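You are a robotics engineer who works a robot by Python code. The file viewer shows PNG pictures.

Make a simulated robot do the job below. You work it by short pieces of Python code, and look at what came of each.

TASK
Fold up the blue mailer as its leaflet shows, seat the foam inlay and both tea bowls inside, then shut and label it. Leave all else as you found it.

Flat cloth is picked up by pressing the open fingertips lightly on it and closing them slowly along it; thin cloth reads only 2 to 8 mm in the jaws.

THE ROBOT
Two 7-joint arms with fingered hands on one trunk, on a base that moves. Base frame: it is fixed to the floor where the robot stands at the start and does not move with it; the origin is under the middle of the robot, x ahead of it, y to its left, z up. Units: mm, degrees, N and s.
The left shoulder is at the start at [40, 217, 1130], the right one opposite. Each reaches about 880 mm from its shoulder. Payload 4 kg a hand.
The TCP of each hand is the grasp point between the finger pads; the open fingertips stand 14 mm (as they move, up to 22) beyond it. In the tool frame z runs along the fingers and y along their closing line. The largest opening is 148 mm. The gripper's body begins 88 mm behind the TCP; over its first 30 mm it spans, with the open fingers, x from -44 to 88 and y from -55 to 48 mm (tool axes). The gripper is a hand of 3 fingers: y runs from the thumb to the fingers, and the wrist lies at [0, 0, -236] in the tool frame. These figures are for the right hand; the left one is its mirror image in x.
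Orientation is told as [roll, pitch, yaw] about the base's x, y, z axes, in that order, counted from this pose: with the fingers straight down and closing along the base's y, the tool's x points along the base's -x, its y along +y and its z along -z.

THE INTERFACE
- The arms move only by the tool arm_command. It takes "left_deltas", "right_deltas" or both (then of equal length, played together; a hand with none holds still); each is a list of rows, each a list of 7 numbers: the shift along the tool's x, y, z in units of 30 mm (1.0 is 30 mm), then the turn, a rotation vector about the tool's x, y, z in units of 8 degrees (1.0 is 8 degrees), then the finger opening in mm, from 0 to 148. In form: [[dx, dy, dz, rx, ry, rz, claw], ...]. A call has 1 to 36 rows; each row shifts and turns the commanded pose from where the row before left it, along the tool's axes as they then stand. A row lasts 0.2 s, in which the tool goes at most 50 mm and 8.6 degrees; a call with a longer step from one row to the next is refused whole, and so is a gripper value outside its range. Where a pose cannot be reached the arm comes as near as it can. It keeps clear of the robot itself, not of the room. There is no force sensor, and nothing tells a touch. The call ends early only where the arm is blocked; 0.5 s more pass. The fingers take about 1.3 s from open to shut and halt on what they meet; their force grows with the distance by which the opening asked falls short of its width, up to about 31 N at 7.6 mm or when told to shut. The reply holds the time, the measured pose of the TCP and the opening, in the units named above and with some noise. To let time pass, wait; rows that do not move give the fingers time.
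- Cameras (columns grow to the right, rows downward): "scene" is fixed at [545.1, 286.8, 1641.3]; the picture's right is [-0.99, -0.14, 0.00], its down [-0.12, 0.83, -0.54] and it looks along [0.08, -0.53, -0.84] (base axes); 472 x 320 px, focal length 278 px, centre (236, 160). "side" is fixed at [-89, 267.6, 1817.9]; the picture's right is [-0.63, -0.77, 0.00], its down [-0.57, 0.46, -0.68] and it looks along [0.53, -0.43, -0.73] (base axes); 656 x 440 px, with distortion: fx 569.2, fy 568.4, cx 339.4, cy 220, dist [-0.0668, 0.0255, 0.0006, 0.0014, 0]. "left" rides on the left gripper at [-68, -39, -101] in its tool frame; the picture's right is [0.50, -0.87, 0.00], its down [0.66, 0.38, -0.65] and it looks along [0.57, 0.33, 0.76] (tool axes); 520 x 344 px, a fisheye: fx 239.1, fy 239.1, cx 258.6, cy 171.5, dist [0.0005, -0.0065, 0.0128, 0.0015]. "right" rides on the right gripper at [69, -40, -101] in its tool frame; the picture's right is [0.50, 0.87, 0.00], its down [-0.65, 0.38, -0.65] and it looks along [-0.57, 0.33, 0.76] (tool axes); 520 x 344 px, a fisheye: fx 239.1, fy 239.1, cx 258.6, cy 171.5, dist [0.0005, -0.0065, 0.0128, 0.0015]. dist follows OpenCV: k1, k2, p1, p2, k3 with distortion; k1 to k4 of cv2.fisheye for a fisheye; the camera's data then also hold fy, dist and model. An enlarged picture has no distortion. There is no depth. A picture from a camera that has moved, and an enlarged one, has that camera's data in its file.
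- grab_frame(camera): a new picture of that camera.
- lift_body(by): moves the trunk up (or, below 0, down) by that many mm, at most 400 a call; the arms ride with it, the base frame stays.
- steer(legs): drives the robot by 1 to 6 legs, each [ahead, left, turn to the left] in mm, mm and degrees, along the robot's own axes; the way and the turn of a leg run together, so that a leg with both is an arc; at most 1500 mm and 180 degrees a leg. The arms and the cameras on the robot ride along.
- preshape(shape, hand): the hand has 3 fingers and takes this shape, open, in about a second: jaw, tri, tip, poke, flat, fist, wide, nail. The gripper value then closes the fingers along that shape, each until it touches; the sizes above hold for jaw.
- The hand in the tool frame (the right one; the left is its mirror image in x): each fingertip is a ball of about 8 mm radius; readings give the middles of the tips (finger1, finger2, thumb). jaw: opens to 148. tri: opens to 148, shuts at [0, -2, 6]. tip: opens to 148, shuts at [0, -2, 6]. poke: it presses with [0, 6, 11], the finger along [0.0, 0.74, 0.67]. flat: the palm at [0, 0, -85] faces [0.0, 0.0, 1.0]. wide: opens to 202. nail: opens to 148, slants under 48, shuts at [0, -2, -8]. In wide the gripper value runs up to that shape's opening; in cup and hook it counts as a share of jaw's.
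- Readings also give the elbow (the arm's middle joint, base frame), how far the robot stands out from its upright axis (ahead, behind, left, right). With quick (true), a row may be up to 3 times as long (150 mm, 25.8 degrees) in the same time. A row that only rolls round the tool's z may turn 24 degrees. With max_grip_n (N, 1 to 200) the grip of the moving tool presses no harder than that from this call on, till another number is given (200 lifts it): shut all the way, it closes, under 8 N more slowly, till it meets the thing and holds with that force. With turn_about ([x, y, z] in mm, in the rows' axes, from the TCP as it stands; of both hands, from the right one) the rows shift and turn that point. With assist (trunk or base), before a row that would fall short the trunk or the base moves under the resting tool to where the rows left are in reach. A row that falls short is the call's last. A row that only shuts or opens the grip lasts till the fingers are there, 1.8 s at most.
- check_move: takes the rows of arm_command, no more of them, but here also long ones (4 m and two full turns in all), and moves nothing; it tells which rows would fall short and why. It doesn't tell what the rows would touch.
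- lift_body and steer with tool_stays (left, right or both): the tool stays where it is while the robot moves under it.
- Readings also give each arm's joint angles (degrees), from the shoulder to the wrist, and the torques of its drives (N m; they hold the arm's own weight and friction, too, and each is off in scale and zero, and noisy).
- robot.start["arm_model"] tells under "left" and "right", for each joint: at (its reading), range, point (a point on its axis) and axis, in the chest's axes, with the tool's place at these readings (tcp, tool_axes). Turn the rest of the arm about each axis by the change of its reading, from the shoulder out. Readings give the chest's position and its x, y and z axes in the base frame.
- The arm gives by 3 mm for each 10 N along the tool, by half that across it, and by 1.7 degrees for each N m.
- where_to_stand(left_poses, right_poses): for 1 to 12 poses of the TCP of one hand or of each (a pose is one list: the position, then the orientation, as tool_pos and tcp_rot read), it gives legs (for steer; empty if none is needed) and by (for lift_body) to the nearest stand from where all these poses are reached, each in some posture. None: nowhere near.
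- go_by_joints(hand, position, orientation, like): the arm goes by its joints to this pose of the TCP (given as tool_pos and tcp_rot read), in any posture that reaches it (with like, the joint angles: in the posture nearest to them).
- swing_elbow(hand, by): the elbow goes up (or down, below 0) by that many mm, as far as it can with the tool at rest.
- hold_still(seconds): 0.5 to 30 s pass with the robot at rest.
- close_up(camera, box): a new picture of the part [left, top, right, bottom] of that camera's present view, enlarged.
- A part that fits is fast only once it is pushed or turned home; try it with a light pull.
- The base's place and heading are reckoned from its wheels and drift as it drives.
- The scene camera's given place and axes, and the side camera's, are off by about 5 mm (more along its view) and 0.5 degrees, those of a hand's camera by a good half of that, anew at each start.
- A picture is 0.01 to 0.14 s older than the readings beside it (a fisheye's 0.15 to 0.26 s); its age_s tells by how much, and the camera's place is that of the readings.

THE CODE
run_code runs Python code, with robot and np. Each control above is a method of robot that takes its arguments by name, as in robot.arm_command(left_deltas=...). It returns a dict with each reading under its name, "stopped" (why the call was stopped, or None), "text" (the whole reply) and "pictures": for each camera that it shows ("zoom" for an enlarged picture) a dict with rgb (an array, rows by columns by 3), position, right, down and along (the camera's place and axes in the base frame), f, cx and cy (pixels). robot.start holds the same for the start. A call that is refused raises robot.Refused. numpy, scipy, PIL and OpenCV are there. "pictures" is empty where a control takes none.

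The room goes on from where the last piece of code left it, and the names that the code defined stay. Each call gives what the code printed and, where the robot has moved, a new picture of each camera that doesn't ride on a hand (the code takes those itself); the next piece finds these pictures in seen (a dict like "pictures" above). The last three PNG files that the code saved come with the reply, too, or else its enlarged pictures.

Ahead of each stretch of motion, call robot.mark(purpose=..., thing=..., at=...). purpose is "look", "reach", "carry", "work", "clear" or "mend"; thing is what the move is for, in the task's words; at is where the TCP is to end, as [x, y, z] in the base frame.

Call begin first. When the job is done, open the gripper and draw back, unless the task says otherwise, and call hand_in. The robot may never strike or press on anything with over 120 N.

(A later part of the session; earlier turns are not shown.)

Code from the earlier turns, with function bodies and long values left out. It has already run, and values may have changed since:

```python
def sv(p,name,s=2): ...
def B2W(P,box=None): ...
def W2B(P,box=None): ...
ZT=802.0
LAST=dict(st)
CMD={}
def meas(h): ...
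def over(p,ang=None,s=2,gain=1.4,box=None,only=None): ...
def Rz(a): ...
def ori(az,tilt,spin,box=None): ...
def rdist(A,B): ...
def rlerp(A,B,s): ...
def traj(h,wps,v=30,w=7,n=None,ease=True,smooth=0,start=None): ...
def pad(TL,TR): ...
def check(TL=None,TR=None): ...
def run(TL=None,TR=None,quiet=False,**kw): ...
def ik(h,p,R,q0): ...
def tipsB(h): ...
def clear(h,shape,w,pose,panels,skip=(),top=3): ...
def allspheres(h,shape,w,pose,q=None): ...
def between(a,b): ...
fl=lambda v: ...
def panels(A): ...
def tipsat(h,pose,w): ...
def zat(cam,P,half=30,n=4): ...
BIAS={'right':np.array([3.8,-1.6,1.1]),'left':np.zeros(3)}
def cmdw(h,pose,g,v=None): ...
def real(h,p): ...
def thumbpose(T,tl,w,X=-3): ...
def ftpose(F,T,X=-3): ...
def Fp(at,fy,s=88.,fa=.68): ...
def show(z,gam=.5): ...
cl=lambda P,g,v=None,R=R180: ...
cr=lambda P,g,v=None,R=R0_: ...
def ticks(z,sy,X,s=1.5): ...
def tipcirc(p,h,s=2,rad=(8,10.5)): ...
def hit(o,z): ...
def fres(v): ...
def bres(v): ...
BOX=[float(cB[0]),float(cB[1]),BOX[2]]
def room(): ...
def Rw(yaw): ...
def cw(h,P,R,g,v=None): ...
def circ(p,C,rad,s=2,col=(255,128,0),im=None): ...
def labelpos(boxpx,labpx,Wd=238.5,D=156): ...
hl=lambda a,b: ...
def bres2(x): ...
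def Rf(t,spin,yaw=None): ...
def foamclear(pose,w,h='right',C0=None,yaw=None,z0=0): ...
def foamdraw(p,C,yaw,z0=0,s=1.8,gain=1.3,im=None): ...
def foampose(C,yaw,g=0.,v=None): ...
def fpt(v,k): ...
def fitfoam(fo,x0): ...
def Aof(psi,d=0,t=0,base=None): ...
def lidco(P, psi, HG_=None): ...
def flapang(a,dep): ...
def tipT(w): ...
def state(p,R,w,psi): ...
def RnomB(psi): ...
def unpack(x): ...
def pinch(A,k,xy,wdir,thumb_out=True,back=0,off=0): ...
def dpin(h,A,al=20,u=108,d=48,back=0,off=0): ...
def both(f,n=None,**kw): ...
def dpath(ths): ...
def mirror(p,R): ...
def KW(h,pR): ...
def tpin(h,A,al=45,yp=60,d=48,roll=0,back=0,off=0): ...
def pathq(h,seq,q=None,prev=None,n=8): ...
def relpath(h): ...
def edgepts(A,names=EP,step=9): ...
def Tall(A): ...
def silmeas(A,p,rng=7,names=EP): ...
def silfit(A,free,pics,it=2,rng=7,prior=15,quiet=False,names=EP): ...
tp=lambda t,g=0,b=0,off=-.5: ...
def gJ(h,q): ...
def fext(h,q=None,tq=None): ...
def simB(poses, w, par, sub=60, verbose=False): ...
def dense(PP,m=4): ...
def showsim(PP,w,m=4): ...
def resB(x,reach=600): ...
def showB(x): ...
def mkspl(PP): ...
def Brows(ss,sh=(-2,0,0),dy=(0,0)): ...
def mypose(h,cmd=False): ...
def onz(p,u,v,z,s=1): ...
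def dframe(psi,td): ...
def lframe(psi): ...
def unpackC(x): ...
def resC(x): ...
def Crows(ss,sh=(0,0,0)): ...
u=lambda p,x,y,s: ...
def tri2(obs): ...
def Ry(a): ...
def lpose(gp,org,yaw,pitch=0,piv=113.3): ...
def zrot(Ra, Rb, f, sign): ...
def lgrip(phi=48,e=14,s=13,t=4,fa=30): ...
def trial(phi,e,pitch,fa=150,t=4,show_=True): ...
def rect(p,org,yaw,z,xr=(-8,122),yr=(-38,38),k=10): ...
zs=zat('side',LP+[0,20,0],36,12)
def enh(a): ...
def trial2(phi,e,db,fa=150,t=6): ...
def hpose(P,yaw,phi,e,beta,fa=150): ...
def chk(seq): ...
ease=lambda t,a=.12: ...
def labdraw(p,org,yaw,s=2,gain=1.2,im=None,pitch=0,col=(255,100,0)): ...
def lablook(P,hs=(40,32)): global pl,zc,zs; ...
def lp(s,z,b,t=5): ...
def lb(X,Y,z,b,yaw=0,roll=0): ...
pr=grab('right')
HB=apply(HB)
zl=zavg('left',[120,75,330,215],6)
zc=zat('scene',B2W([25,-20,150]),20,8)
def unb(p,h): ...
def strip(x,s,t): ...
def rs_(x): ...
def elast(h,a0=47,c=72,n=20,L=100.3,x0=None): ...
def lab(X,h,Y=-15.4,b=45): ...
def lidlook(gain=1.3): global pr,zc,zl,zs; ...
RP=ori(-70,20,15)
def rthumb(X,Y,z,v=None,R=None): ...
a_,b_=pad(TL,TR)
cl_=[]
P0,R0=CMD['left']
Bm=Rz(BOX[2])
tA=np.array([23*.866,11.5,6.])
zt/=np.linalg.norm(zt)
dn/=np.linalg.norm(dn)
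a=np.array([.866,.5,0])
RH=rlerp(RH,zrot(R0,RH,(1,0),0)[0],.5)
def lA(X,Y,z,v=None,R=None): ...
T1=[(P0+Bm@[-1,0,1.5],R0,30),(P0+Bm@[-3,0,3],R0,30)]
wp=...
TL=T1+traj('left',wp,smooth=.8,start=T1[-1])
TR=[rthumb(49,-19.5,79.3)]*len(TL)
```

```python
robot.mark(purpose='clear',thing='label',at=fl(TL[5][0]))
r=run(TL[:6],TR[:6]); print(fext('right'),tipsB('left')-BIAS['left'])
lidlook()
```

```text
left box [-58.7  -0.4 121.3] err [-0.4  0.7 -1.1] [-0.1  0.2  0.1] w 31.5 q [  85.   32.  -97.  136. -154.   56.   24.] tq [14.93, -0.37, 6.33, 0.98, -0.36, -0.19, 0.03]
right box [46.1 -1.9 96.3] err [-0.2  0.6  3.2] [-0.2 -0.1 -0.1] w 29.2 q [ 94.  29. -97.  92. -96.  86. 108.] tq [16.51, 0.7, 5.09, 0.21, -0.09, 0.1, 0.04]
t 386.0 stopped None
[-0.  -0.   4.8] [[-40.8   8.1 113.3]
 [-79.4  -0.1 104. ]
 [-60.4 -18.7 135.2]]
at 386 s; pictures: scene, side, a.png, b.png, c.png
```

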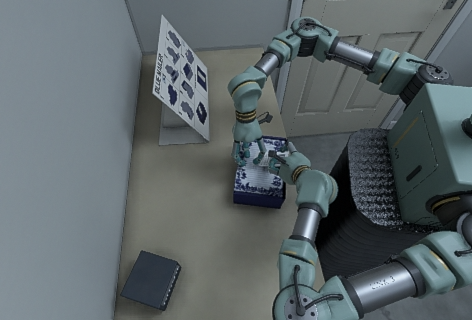

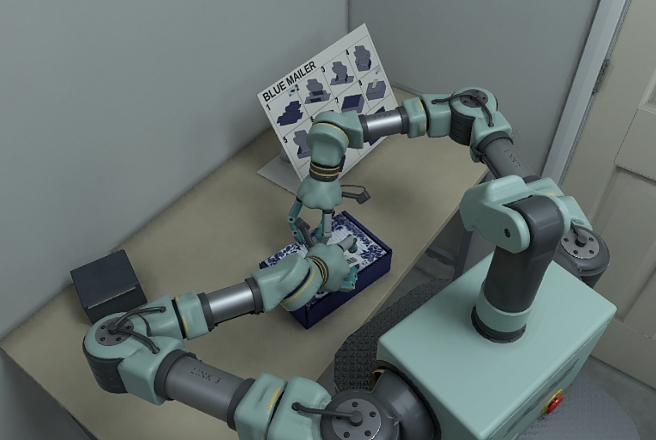

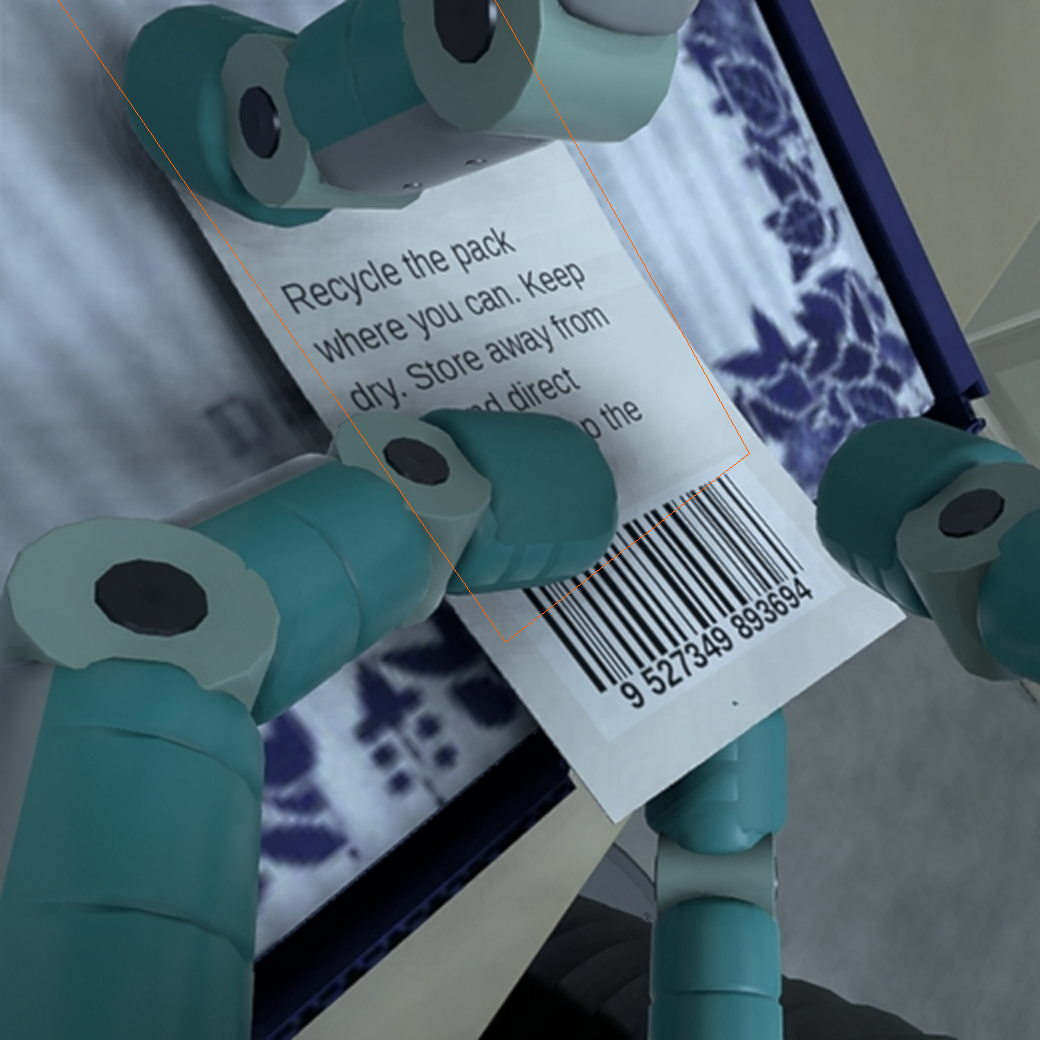

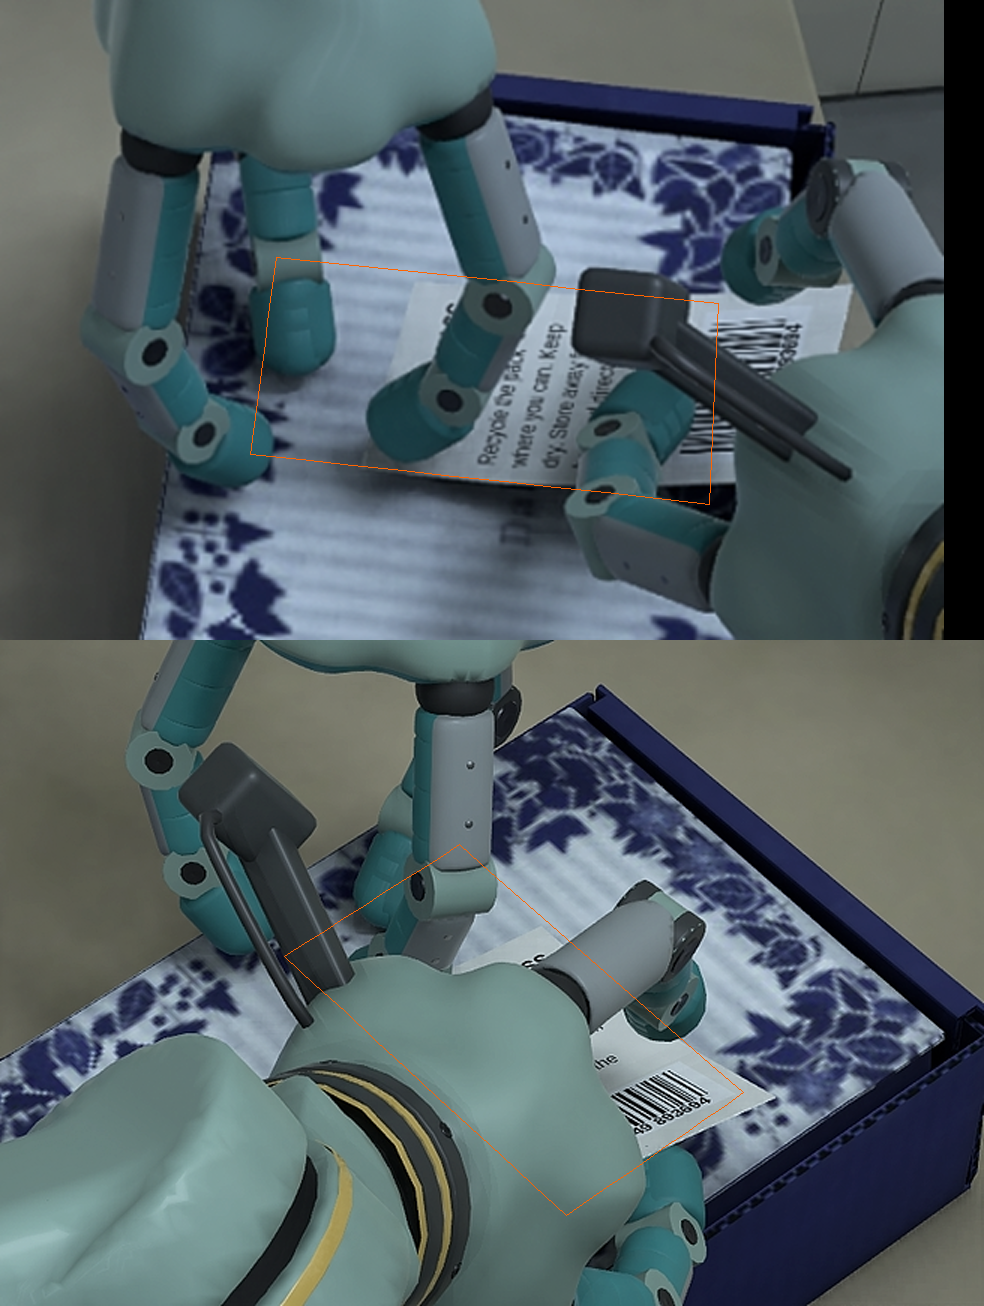

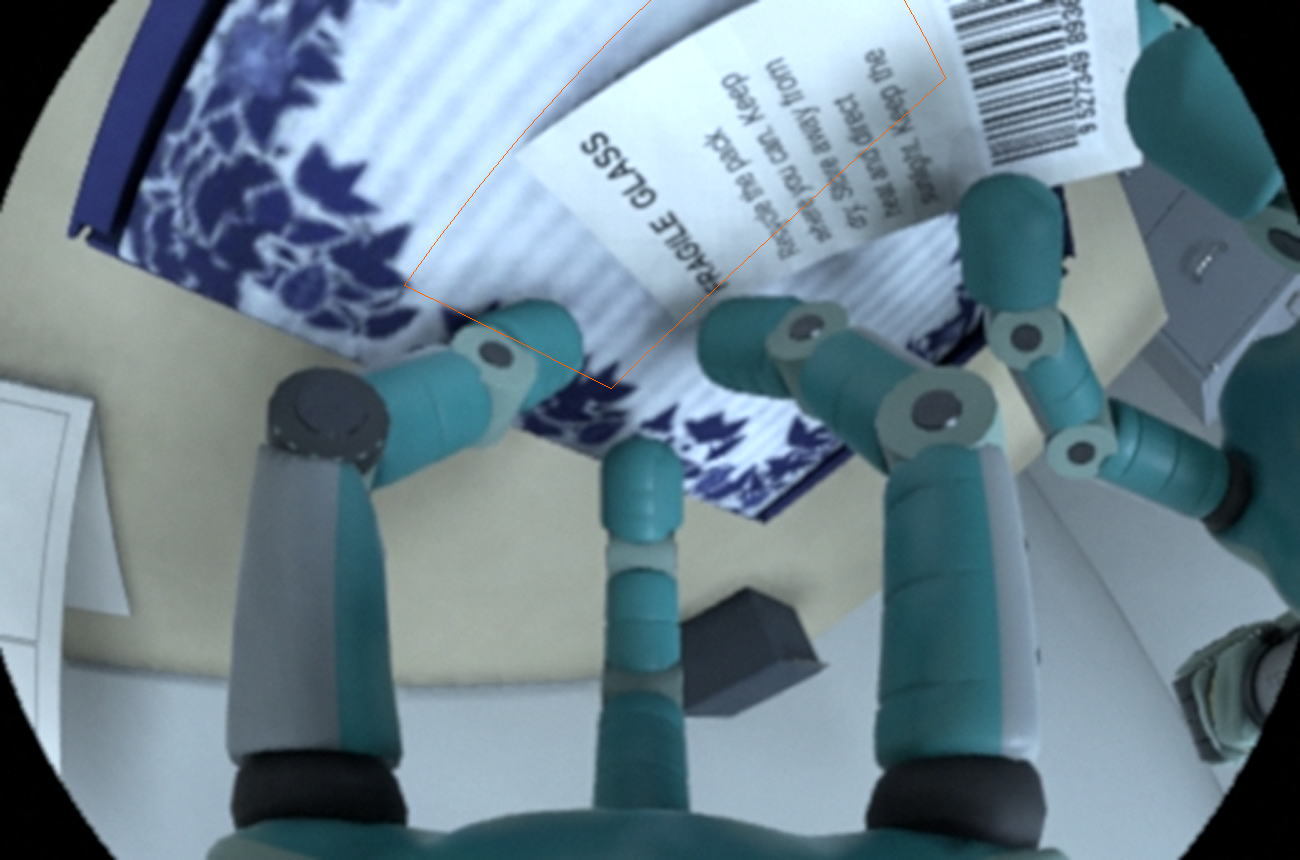

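```python
zr=zat('right',B2W([-75,-10,108]),45,6); zs2=zat('side',B2W([-75,-10,108]),16,6); zl2=zat('left',B2W([-80,-5,110]),35,6); zr2=zat('right',B2W([20,-20,76]),70,6)
sv(over(zr,False,2.2,1.3),'a.png',1); sv(np.vstack([over(zs2,False,1.5,1.4)[:,:984],np.pad(over(zl2,False,1.5,1.3),((0,0),(0,204),(0,0)))[:,:984]]),'b.png',1); sv(over(zr2,False,2.4,1.2),'c.png',1)
zl_=unb(zl,'left'); pr_=unb(pr,'right')
for k,o in {'nearR':[u(zl_,905,617,2),u(zs,776,1099-640,1.5),u(zc,852,285,2)],'nearL':[u(zl_,615,822,2),u(pr_,1142,162,2.5)],'farR':[u(zc,414,281,2),u(pr_,514,152,2.5),u(zs,542,926-640,1.5)]}.items():
    X,e=tri2(o); print(k,W2B(X),round(e,1))
print(W2B(onz(zc,364,464,ZT+75,2)),tipsB('left')-BIAS['left'],LAST['left_fingertips'],fext('left'))
```

```text
nearR [-84.6 -34.6 111.9] 0.5
nearL [-74.1  25.7 117.2] 0.6
farR [ 21.4 -49.1  74.1] 0.7
[28.6  8.4 75. ] [[-40.8   8.1 113.3]
 [-79.4  -0.1 104. ]
 [-60.4 -18.7 135.2]] [[-19.2, 11.0, 4.9], [21.3, 11.8, 5.7], [0.5, -23.5, 5.6]] [-0.1 -0.1  0.9]
at 386 s; pictures: a.png, b.png, c.png
```

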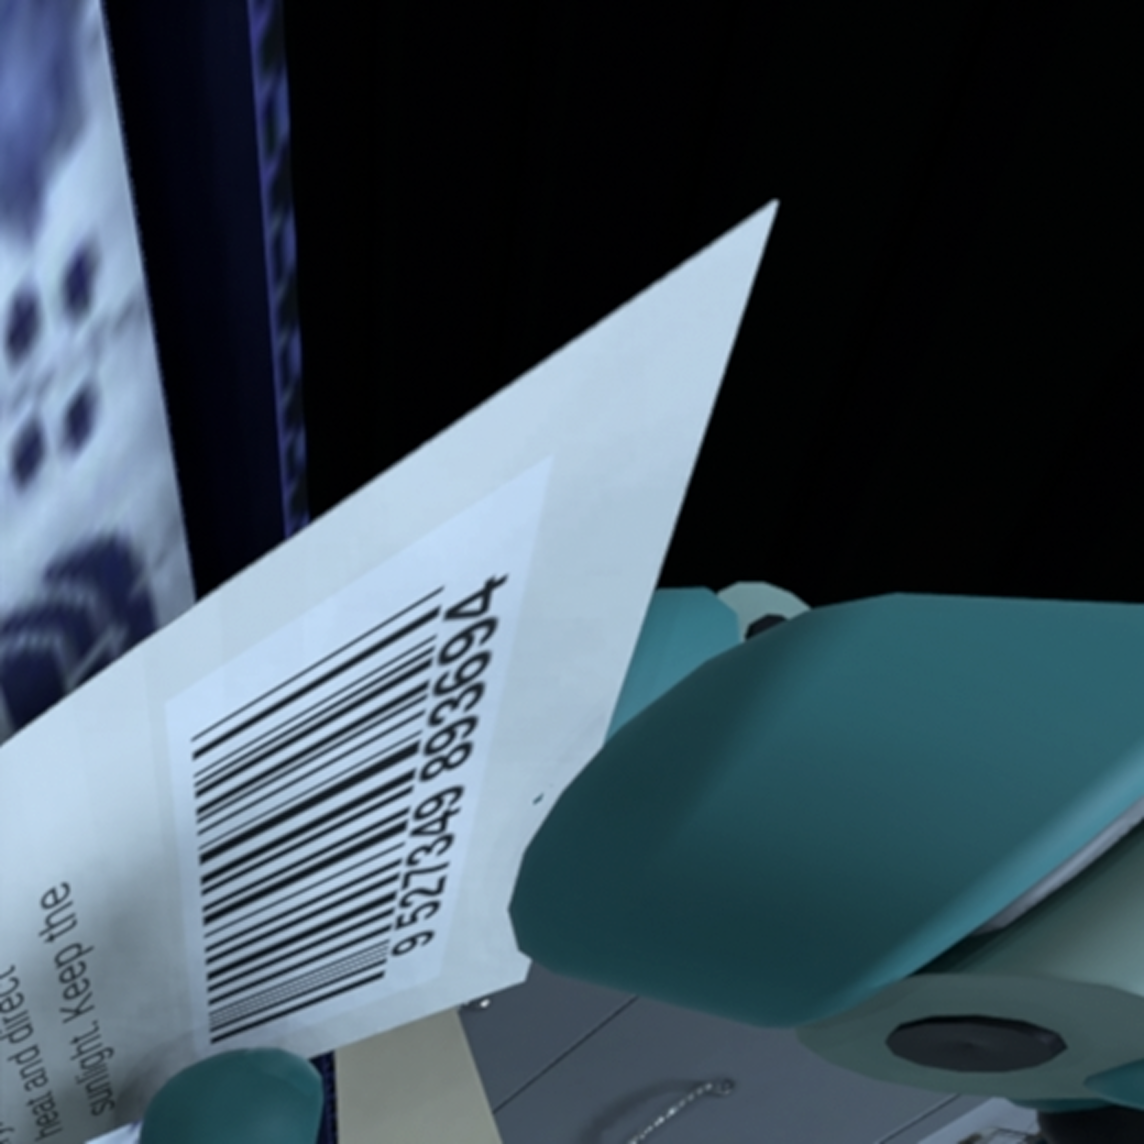

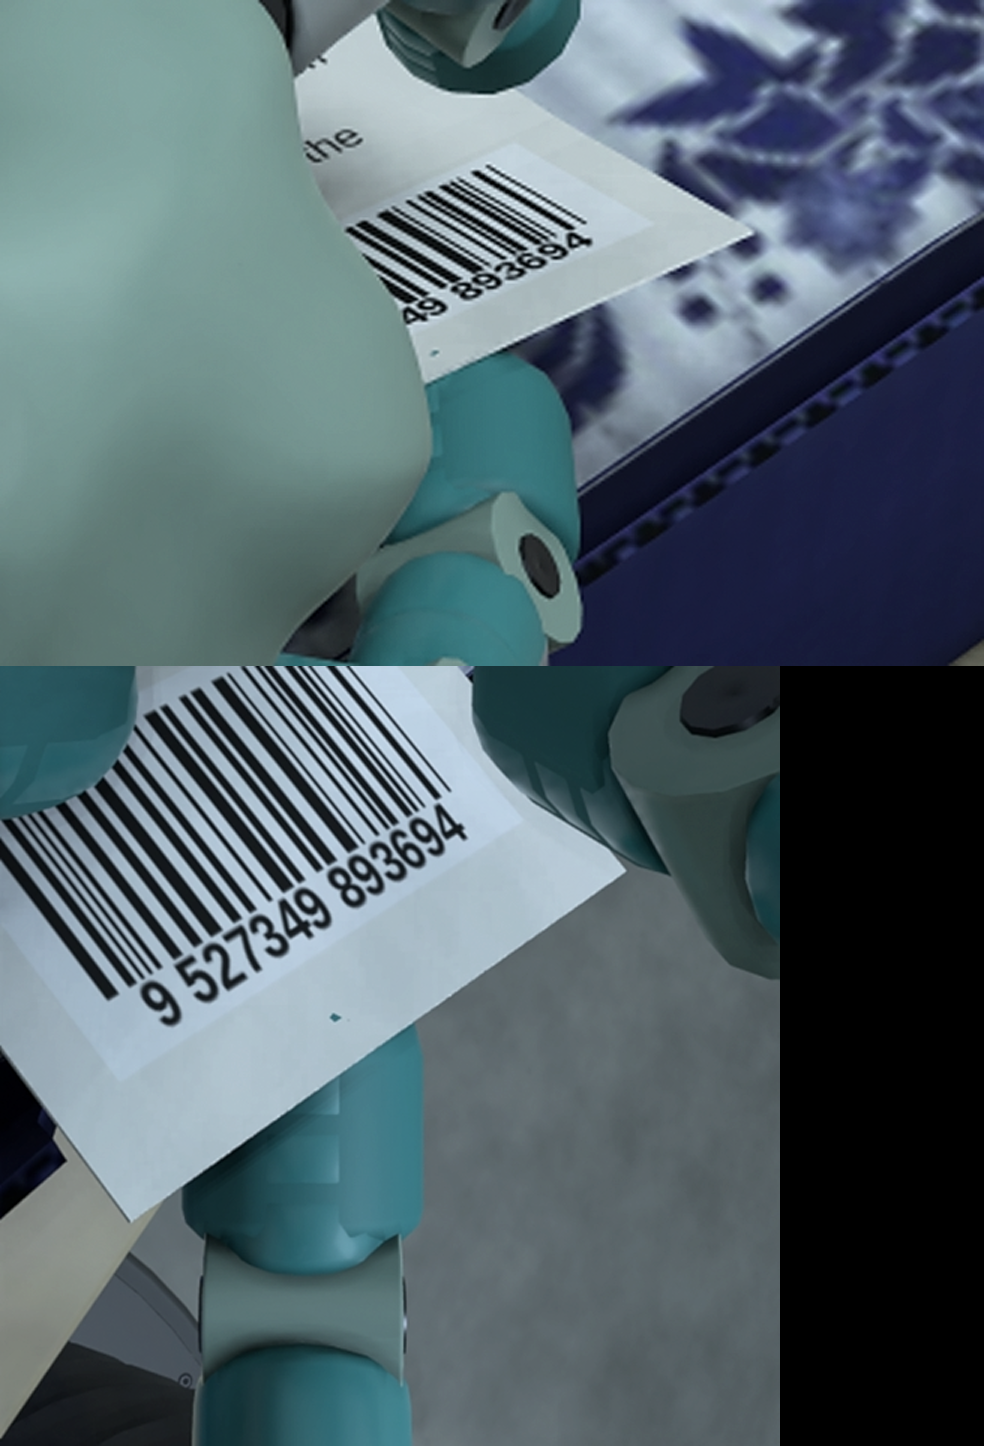

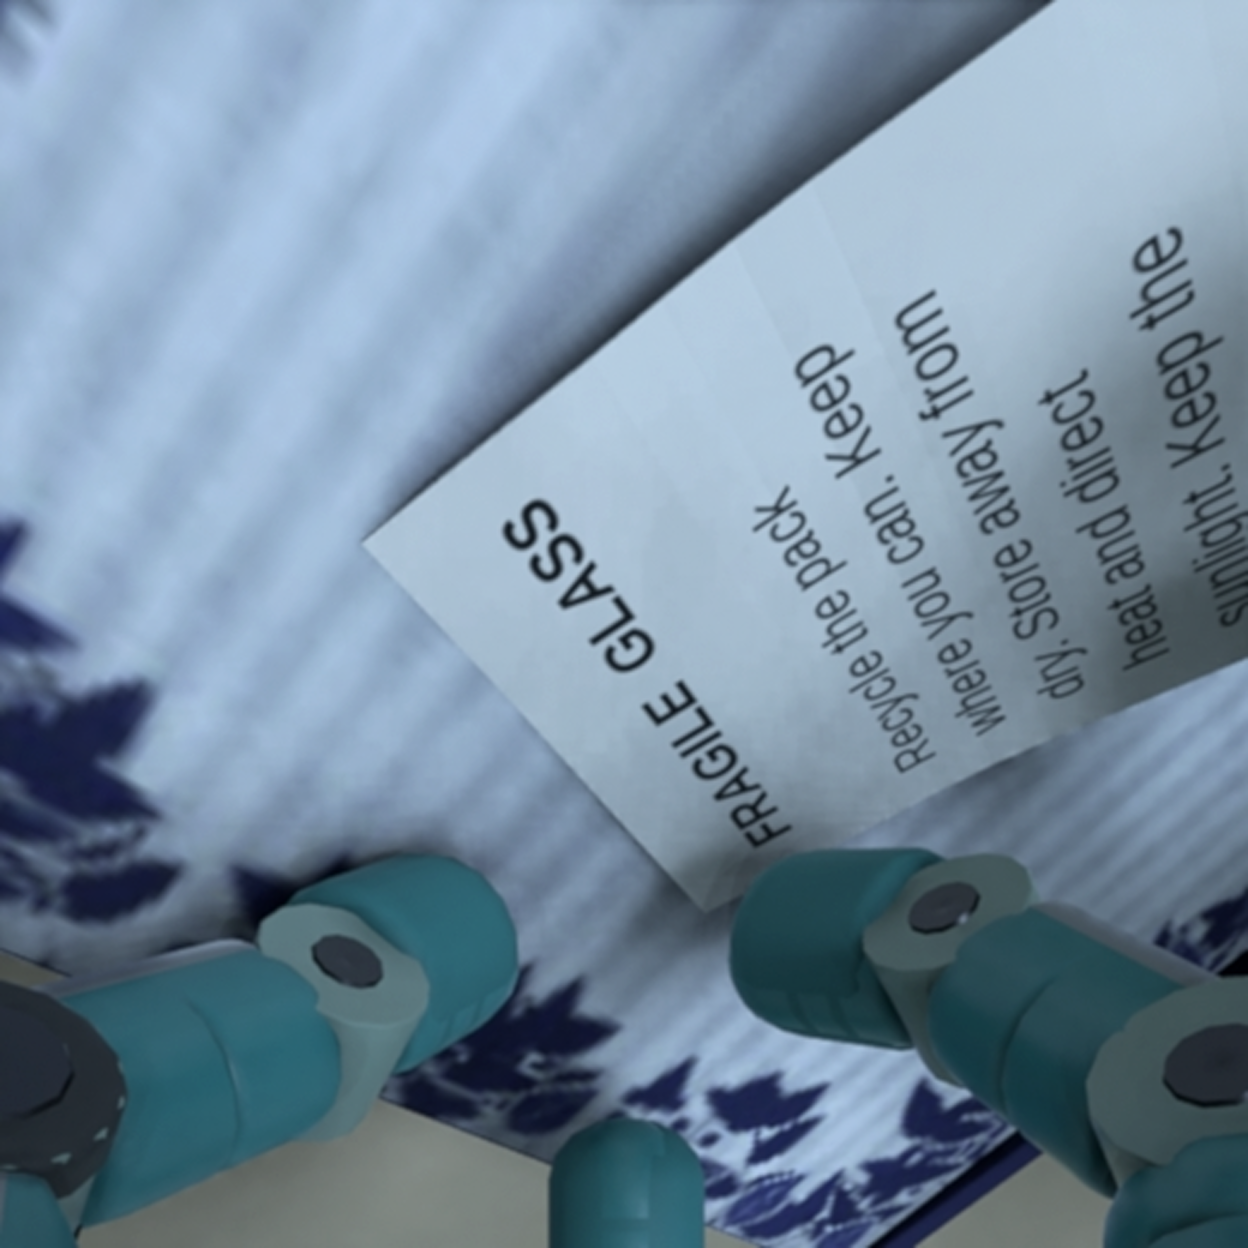

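```python
P0,R0=CMD['left']; Pf=P0+Bm@[30.4,-16,0]; LS=allspheres('left','jaw',31,(Pf,R0),ik('left',Pf,R0,LAST['left_joint angles'])[0])
best=[]
for az in(-90,-70,-50,-30):
  for tilt in(18,24):
    for sp in(-30,-15,0,15):
        R=ori(az,tilt,sp); c=min(between(LS,allspheres('right','jaw',30,rthumb(37,-30,z,R=R)[:2])) for z in(81,92,104)); T=tipsat('right',(real('right',rthumb(37,-30,83,R=R)[0]),R),30)
        best.append((c[0],az,tilt,sp,c[1:],T['At'].tolist(),T['Bt'].tolist(),round(rdist(R,RP))))
for b in sorted(best,reverse=True):
    if min(b[5][2],b[6][2])>=90: print(b)
print(check([(P0+Bm@[0,-16,0],R0,30),(Pf,R0,30)]).split('\n')[0])
```

```text
(17.1, -90, 24, -30, ('Bm', 'Am'), [37.0, 6.0, 99.0], [72.0, -12.0, 91.0], 44)
(12.1, -70, 24, -15, ('Bd', 'Am'), [28.0, 5.0, 99.0], [66.0, -3.0, 90.0], 30)
(6.4, -90, 24, -15, ('Bd', 'Am'), [27.0, 5.0, 99.0], [65.0, -4.0, 94.0], 30)
(2.6, -90, 18, -15, ('Bm', 'Am'), [27.0, 7.0, 95.0], [65.0, -3.0, 92.0], 30)
(2.5, -70, 24, 0, ('Bd', 'Am'), [18.0, 1.0, 99.0], [58.0, 2.0, 93.0], 16)
(0.4, -50, 24, 15, ('Bd', 'Ad'), [11.0, -4.0, 99.0], [49.0, 7.0, 92.0], 9)
(-1.4, -70, 18, 0, ('Bd', 'Am'), [18.0, 3.0, 95.0], [57.0, 3.0, 91.0], 15)
(-3.3, -70, 24, 15, ('Bt', 'Ad'), [10.0, -5.0, 98.0], [48.0, 6.0, 96.0], 4)
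(-3.8, -90, 24, 0, ('Bd', 'Am'), [17.0, 2.0, 97.0], [57.0, 2.0, 97.0], 16)
(-4.7, -50, 18, 15, ('Bd', 'Am'), [10.0, -3.0, 95.0], [48.0, 8.0, 90.0], 7)
(-6.0, -90, 18, 0, ('Bd', 'Am'), [17.0, 3.0, 94.0], [57.0, 3.0, 94.0], 15)
(-7.3, -70, 18, 15, ('Bd', 'Am'), [9.0, -3.0, 94.0], [48.0, 7.0, 93.0], 2)
(-8.6, -90, 24, 15, ('Bt', 'Am'), [9.0, -4.0, 94.0], [47.0, 5.0, 99.0], 9)
(-11.6, -90, 18, 15, ('Bt', 'Am'), [9.0, -3.0, 92.0], [47.0, 7.0, 95.0], 7)
every row is in reach
at 386 s; pictures: scene, side
```

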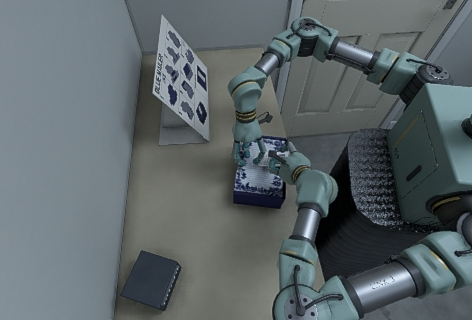

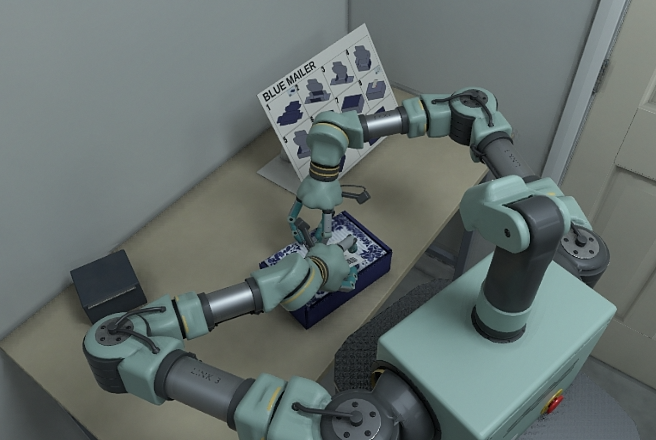

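```python
import inspect
lidlook()
print(tipsB('left'),tipsB('right'))
print(fext('left'),fext('right'))
```

```text
[[-38.6   6.9 113.8]
 [-77.2  -1.3 104.5]
 [-58.2 -19.9 135.7]] [[ 22.9   4.   94.5]
 [ 62.1  15.4  93.5]
 [ 50.4 -21.6  83. ]]
[-0.1 -0.1  0.9] [-0.  -0.   4.8]
at 386 s; pictures: a.png, b.png, c.png
```

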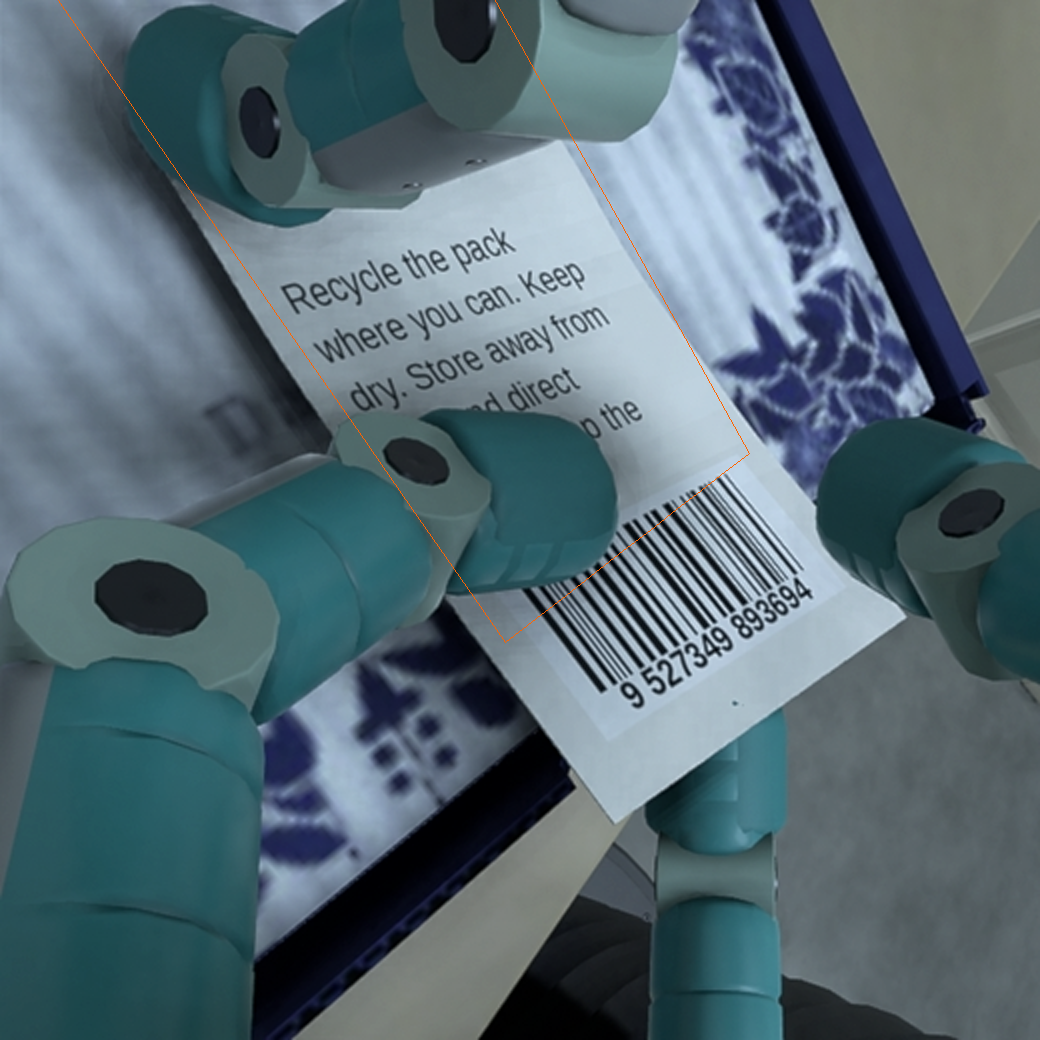

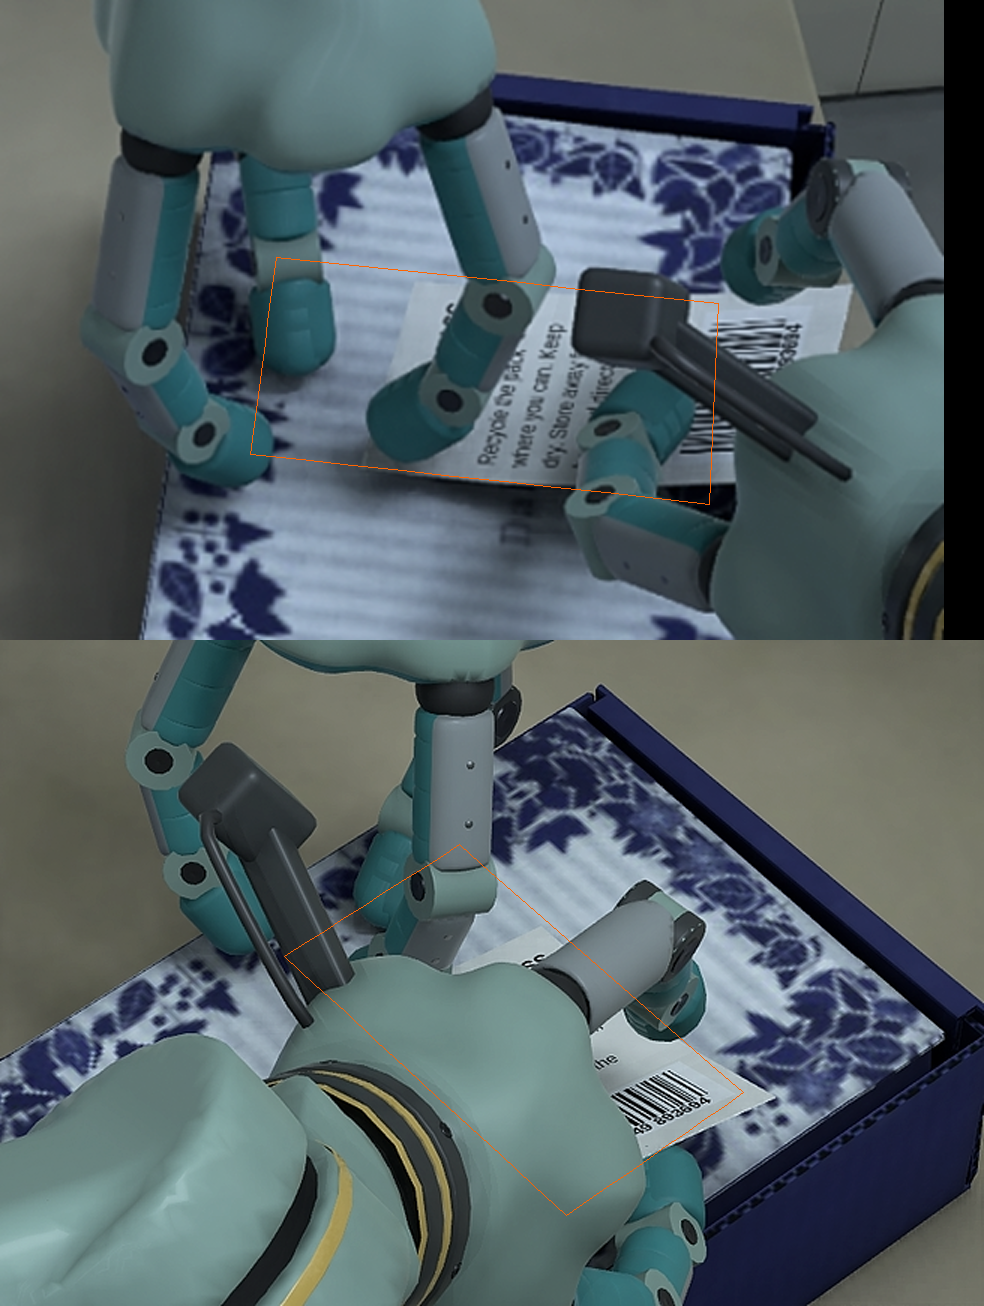

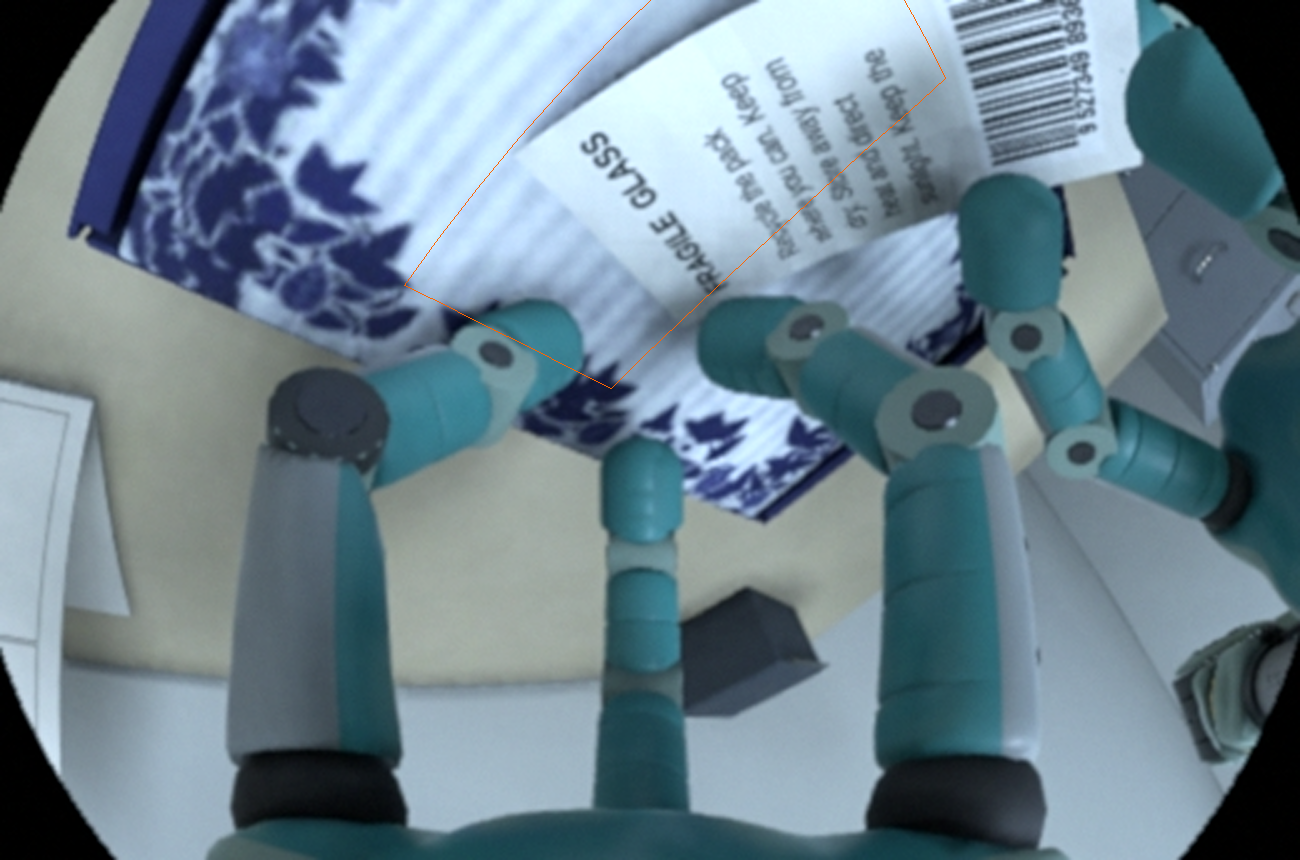

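```python
RQ=ori(-90,24,-30)
w0=rthumb(49,-19.5,92,v=8); w1=rthumb(40,-24,108,v=12,R=RQ)
TR=traj('right',[w0,w1],v=12,w=6,smooth=.7)
print(len(TR),check(None,TR))
for t in TR:
    pose=(real('right',t[0]),t[1])
    print(tipsat('right',pose,30))
print(CMD['left'],W2B(real('left',CMD['left'][0])),W2B(meas('left')[0]))
```

```text
11 every row is in reach
right fingertips at the last pose, as now bent (base frame): [[564.0, -183.0, 926.0], [599.0, -200.0, 918.0], [565.0, -219.0, 910.0]]
{'Tt': array([ 49., -19.,  82.]), 'At': array([22.,  7., 94.]), 'Bt': array([60., 17., 93.]), 'cam': array([ 15., -80., 200.])}
{'Tt': array([ 49., -20.,  88.]), 'At': array([ 22.,   7., 100.]), 'Bt': array([60., 17., 99.]), 'cam': array([ 15., -80., 205.])}
{'Tt': array([ 48., -20.,  93.]), 'At': array([ 22.,   7., 105.]), 'Bt': array([ 61.,  16., 104.]), 'cam': array([ 13., -79., 211.])}
{'Tt': array([ 47., -21.,  95.]), 'At': array([ 24.,   8., 108.]), 'Bt': array([ 64.,  13., 106.]), 'cam': array([  9., -78., 213.])}
{'Tt': array([ 46., -22.,  97.]), 'At': array([ 26.,   9., 111.]), 'Bt': array([ 66.,  10., 108.]), 'cam': array([  5., -75., 216.])}
{'Tt': array([ 45., -23.,  99.]), 'At': array([ 29.,  10., 114.]), 'Bt': array([ 68.,   7., 109.]), 'cam': array([  1., -72., 219.])}
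{'Tt': array([ 43., -24., 101.]), 'At': array([ 31.,  11., 116.]), 'Bt': array([ 70.,   4., 111.]), 'cam': array([ -2., -69., 222.])}
{'Tt': array([ 42., -24., 103.]), 'At': array([ 34.,  12., 119.]), 'Bt': array([ 72.,   1., 113.]), 'cam': array([ -5., -66., 225.])}
{'Tt': array([ 41., -24., 105.]), 'At': array([ 37.,  12., 121.]), 'Bt': array([ 73.,  -2., 114.]), 'cam': array([ -7., -62., 228.])}
{'Tt': array([ 40., -24., 107.]), 'At': array([ 39.,  12., 123.]), 'Bt': array([ 74.,  -5., 116.]), 'cam': array([ -8., -59., 230.])}
{'Tt': array([ 40., -24., 108.]), 'At': array([ 40.,  12., 124.]), 'Bt': array([ 75.,  -6., 116.]), 'cam': array([ -9., -57., 231.])}
(array([ 463.3, -195.5,  924.4]), array([[-1. ,  0. ,  0.3],
       [-0.2,  0.6, -0.7],
       [-0.2, -0.8, -0.6]])) [-60.1   0.4 122.1] [-58.7  -0.4 121.3]
at 386 s; pictures: scene, side
```

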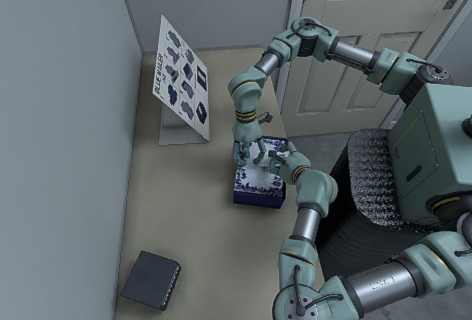

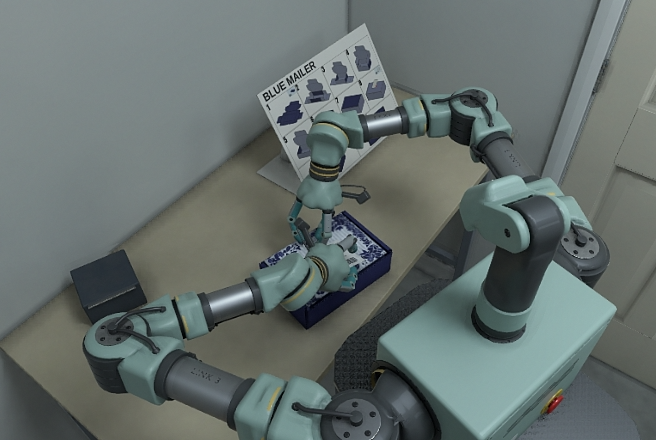

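```python
Lp=(real('left',CMD['left'][0]),CMD['left'][1])
Pf_=Lp[0]+Bm@np.array([30.4,-16,0])
for t in TR[::2]+[TR[-1]]:
    a=allspheres('right','jaw',30,(real('right',t[0]),t[1]))
    print(between(a,allspheres('left','jaw',30,Lp)),between(a,allspheres('left','jaw',30,(Pf_,Lp[1]))))
robot.mark(purpose='mend',thing='label',at=fl(TR[-1][0]))
run(None,TR)
lidlook()
print(tipsB('left'),tipsB('right'),fext('left'),fext('right'))
```

```text
(32.5, 'Am', 'Bd') (1.1, 'Am', 'Bd')
(36.9, 'Am', 'Bd') (5.7, 'Am', 'Bd')
(41.7, 'Am', 'Bd') (9.5, 'Am', 'Bm')
(47.0, 'Am', 'Bm') (15.3, 'Am', 'Bm')
(53.5, 'Am', 'Bm') (21.4, 'Ad', 'Bm')
(49.4, 'cam', 'Tm') (25.0, 'Ad', 'Bm')
(49.4, 'cam', 'Tm') (25.0, 'Ad', 'Bm')
left box [-58.4  -0.7 121.2] err [-0.1  0.4 -1.2] [-0.1  0.3  0.1] w 31.5 q [  85.   32.  -97.  136. -154.   56.   24.] tq [15.26, -0.23, 6.52, 0.47, -0.31, -0.22, -0.02]
right box [ 54.4 -11.6 121. ] err [ 0.8 -1.3 -0.9] [ 0.2  0.1 -0.1] w 30.7 q [ 93.  35. -91.  98. -99.  81. 156.] tq [17.6, 1.22, 7.13, 0.64, 0.14, -0.15, -0.01]
t 388.6 stopped None
[[-38.3   6.6 113.6]
 [-77.   -1.6 104.4]
 [-57.9 -20.2 135.6]] [[ 41.5   8.6 123.2]
 [ 77.2  -9.5 115. ]
 [ 42.  -27.5 107.6]] [-0.3  0.3  1.2] [-0.  -0.2  0. ]
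at 389 s; pictures: scene, side, a.png, b.png, c.png
```

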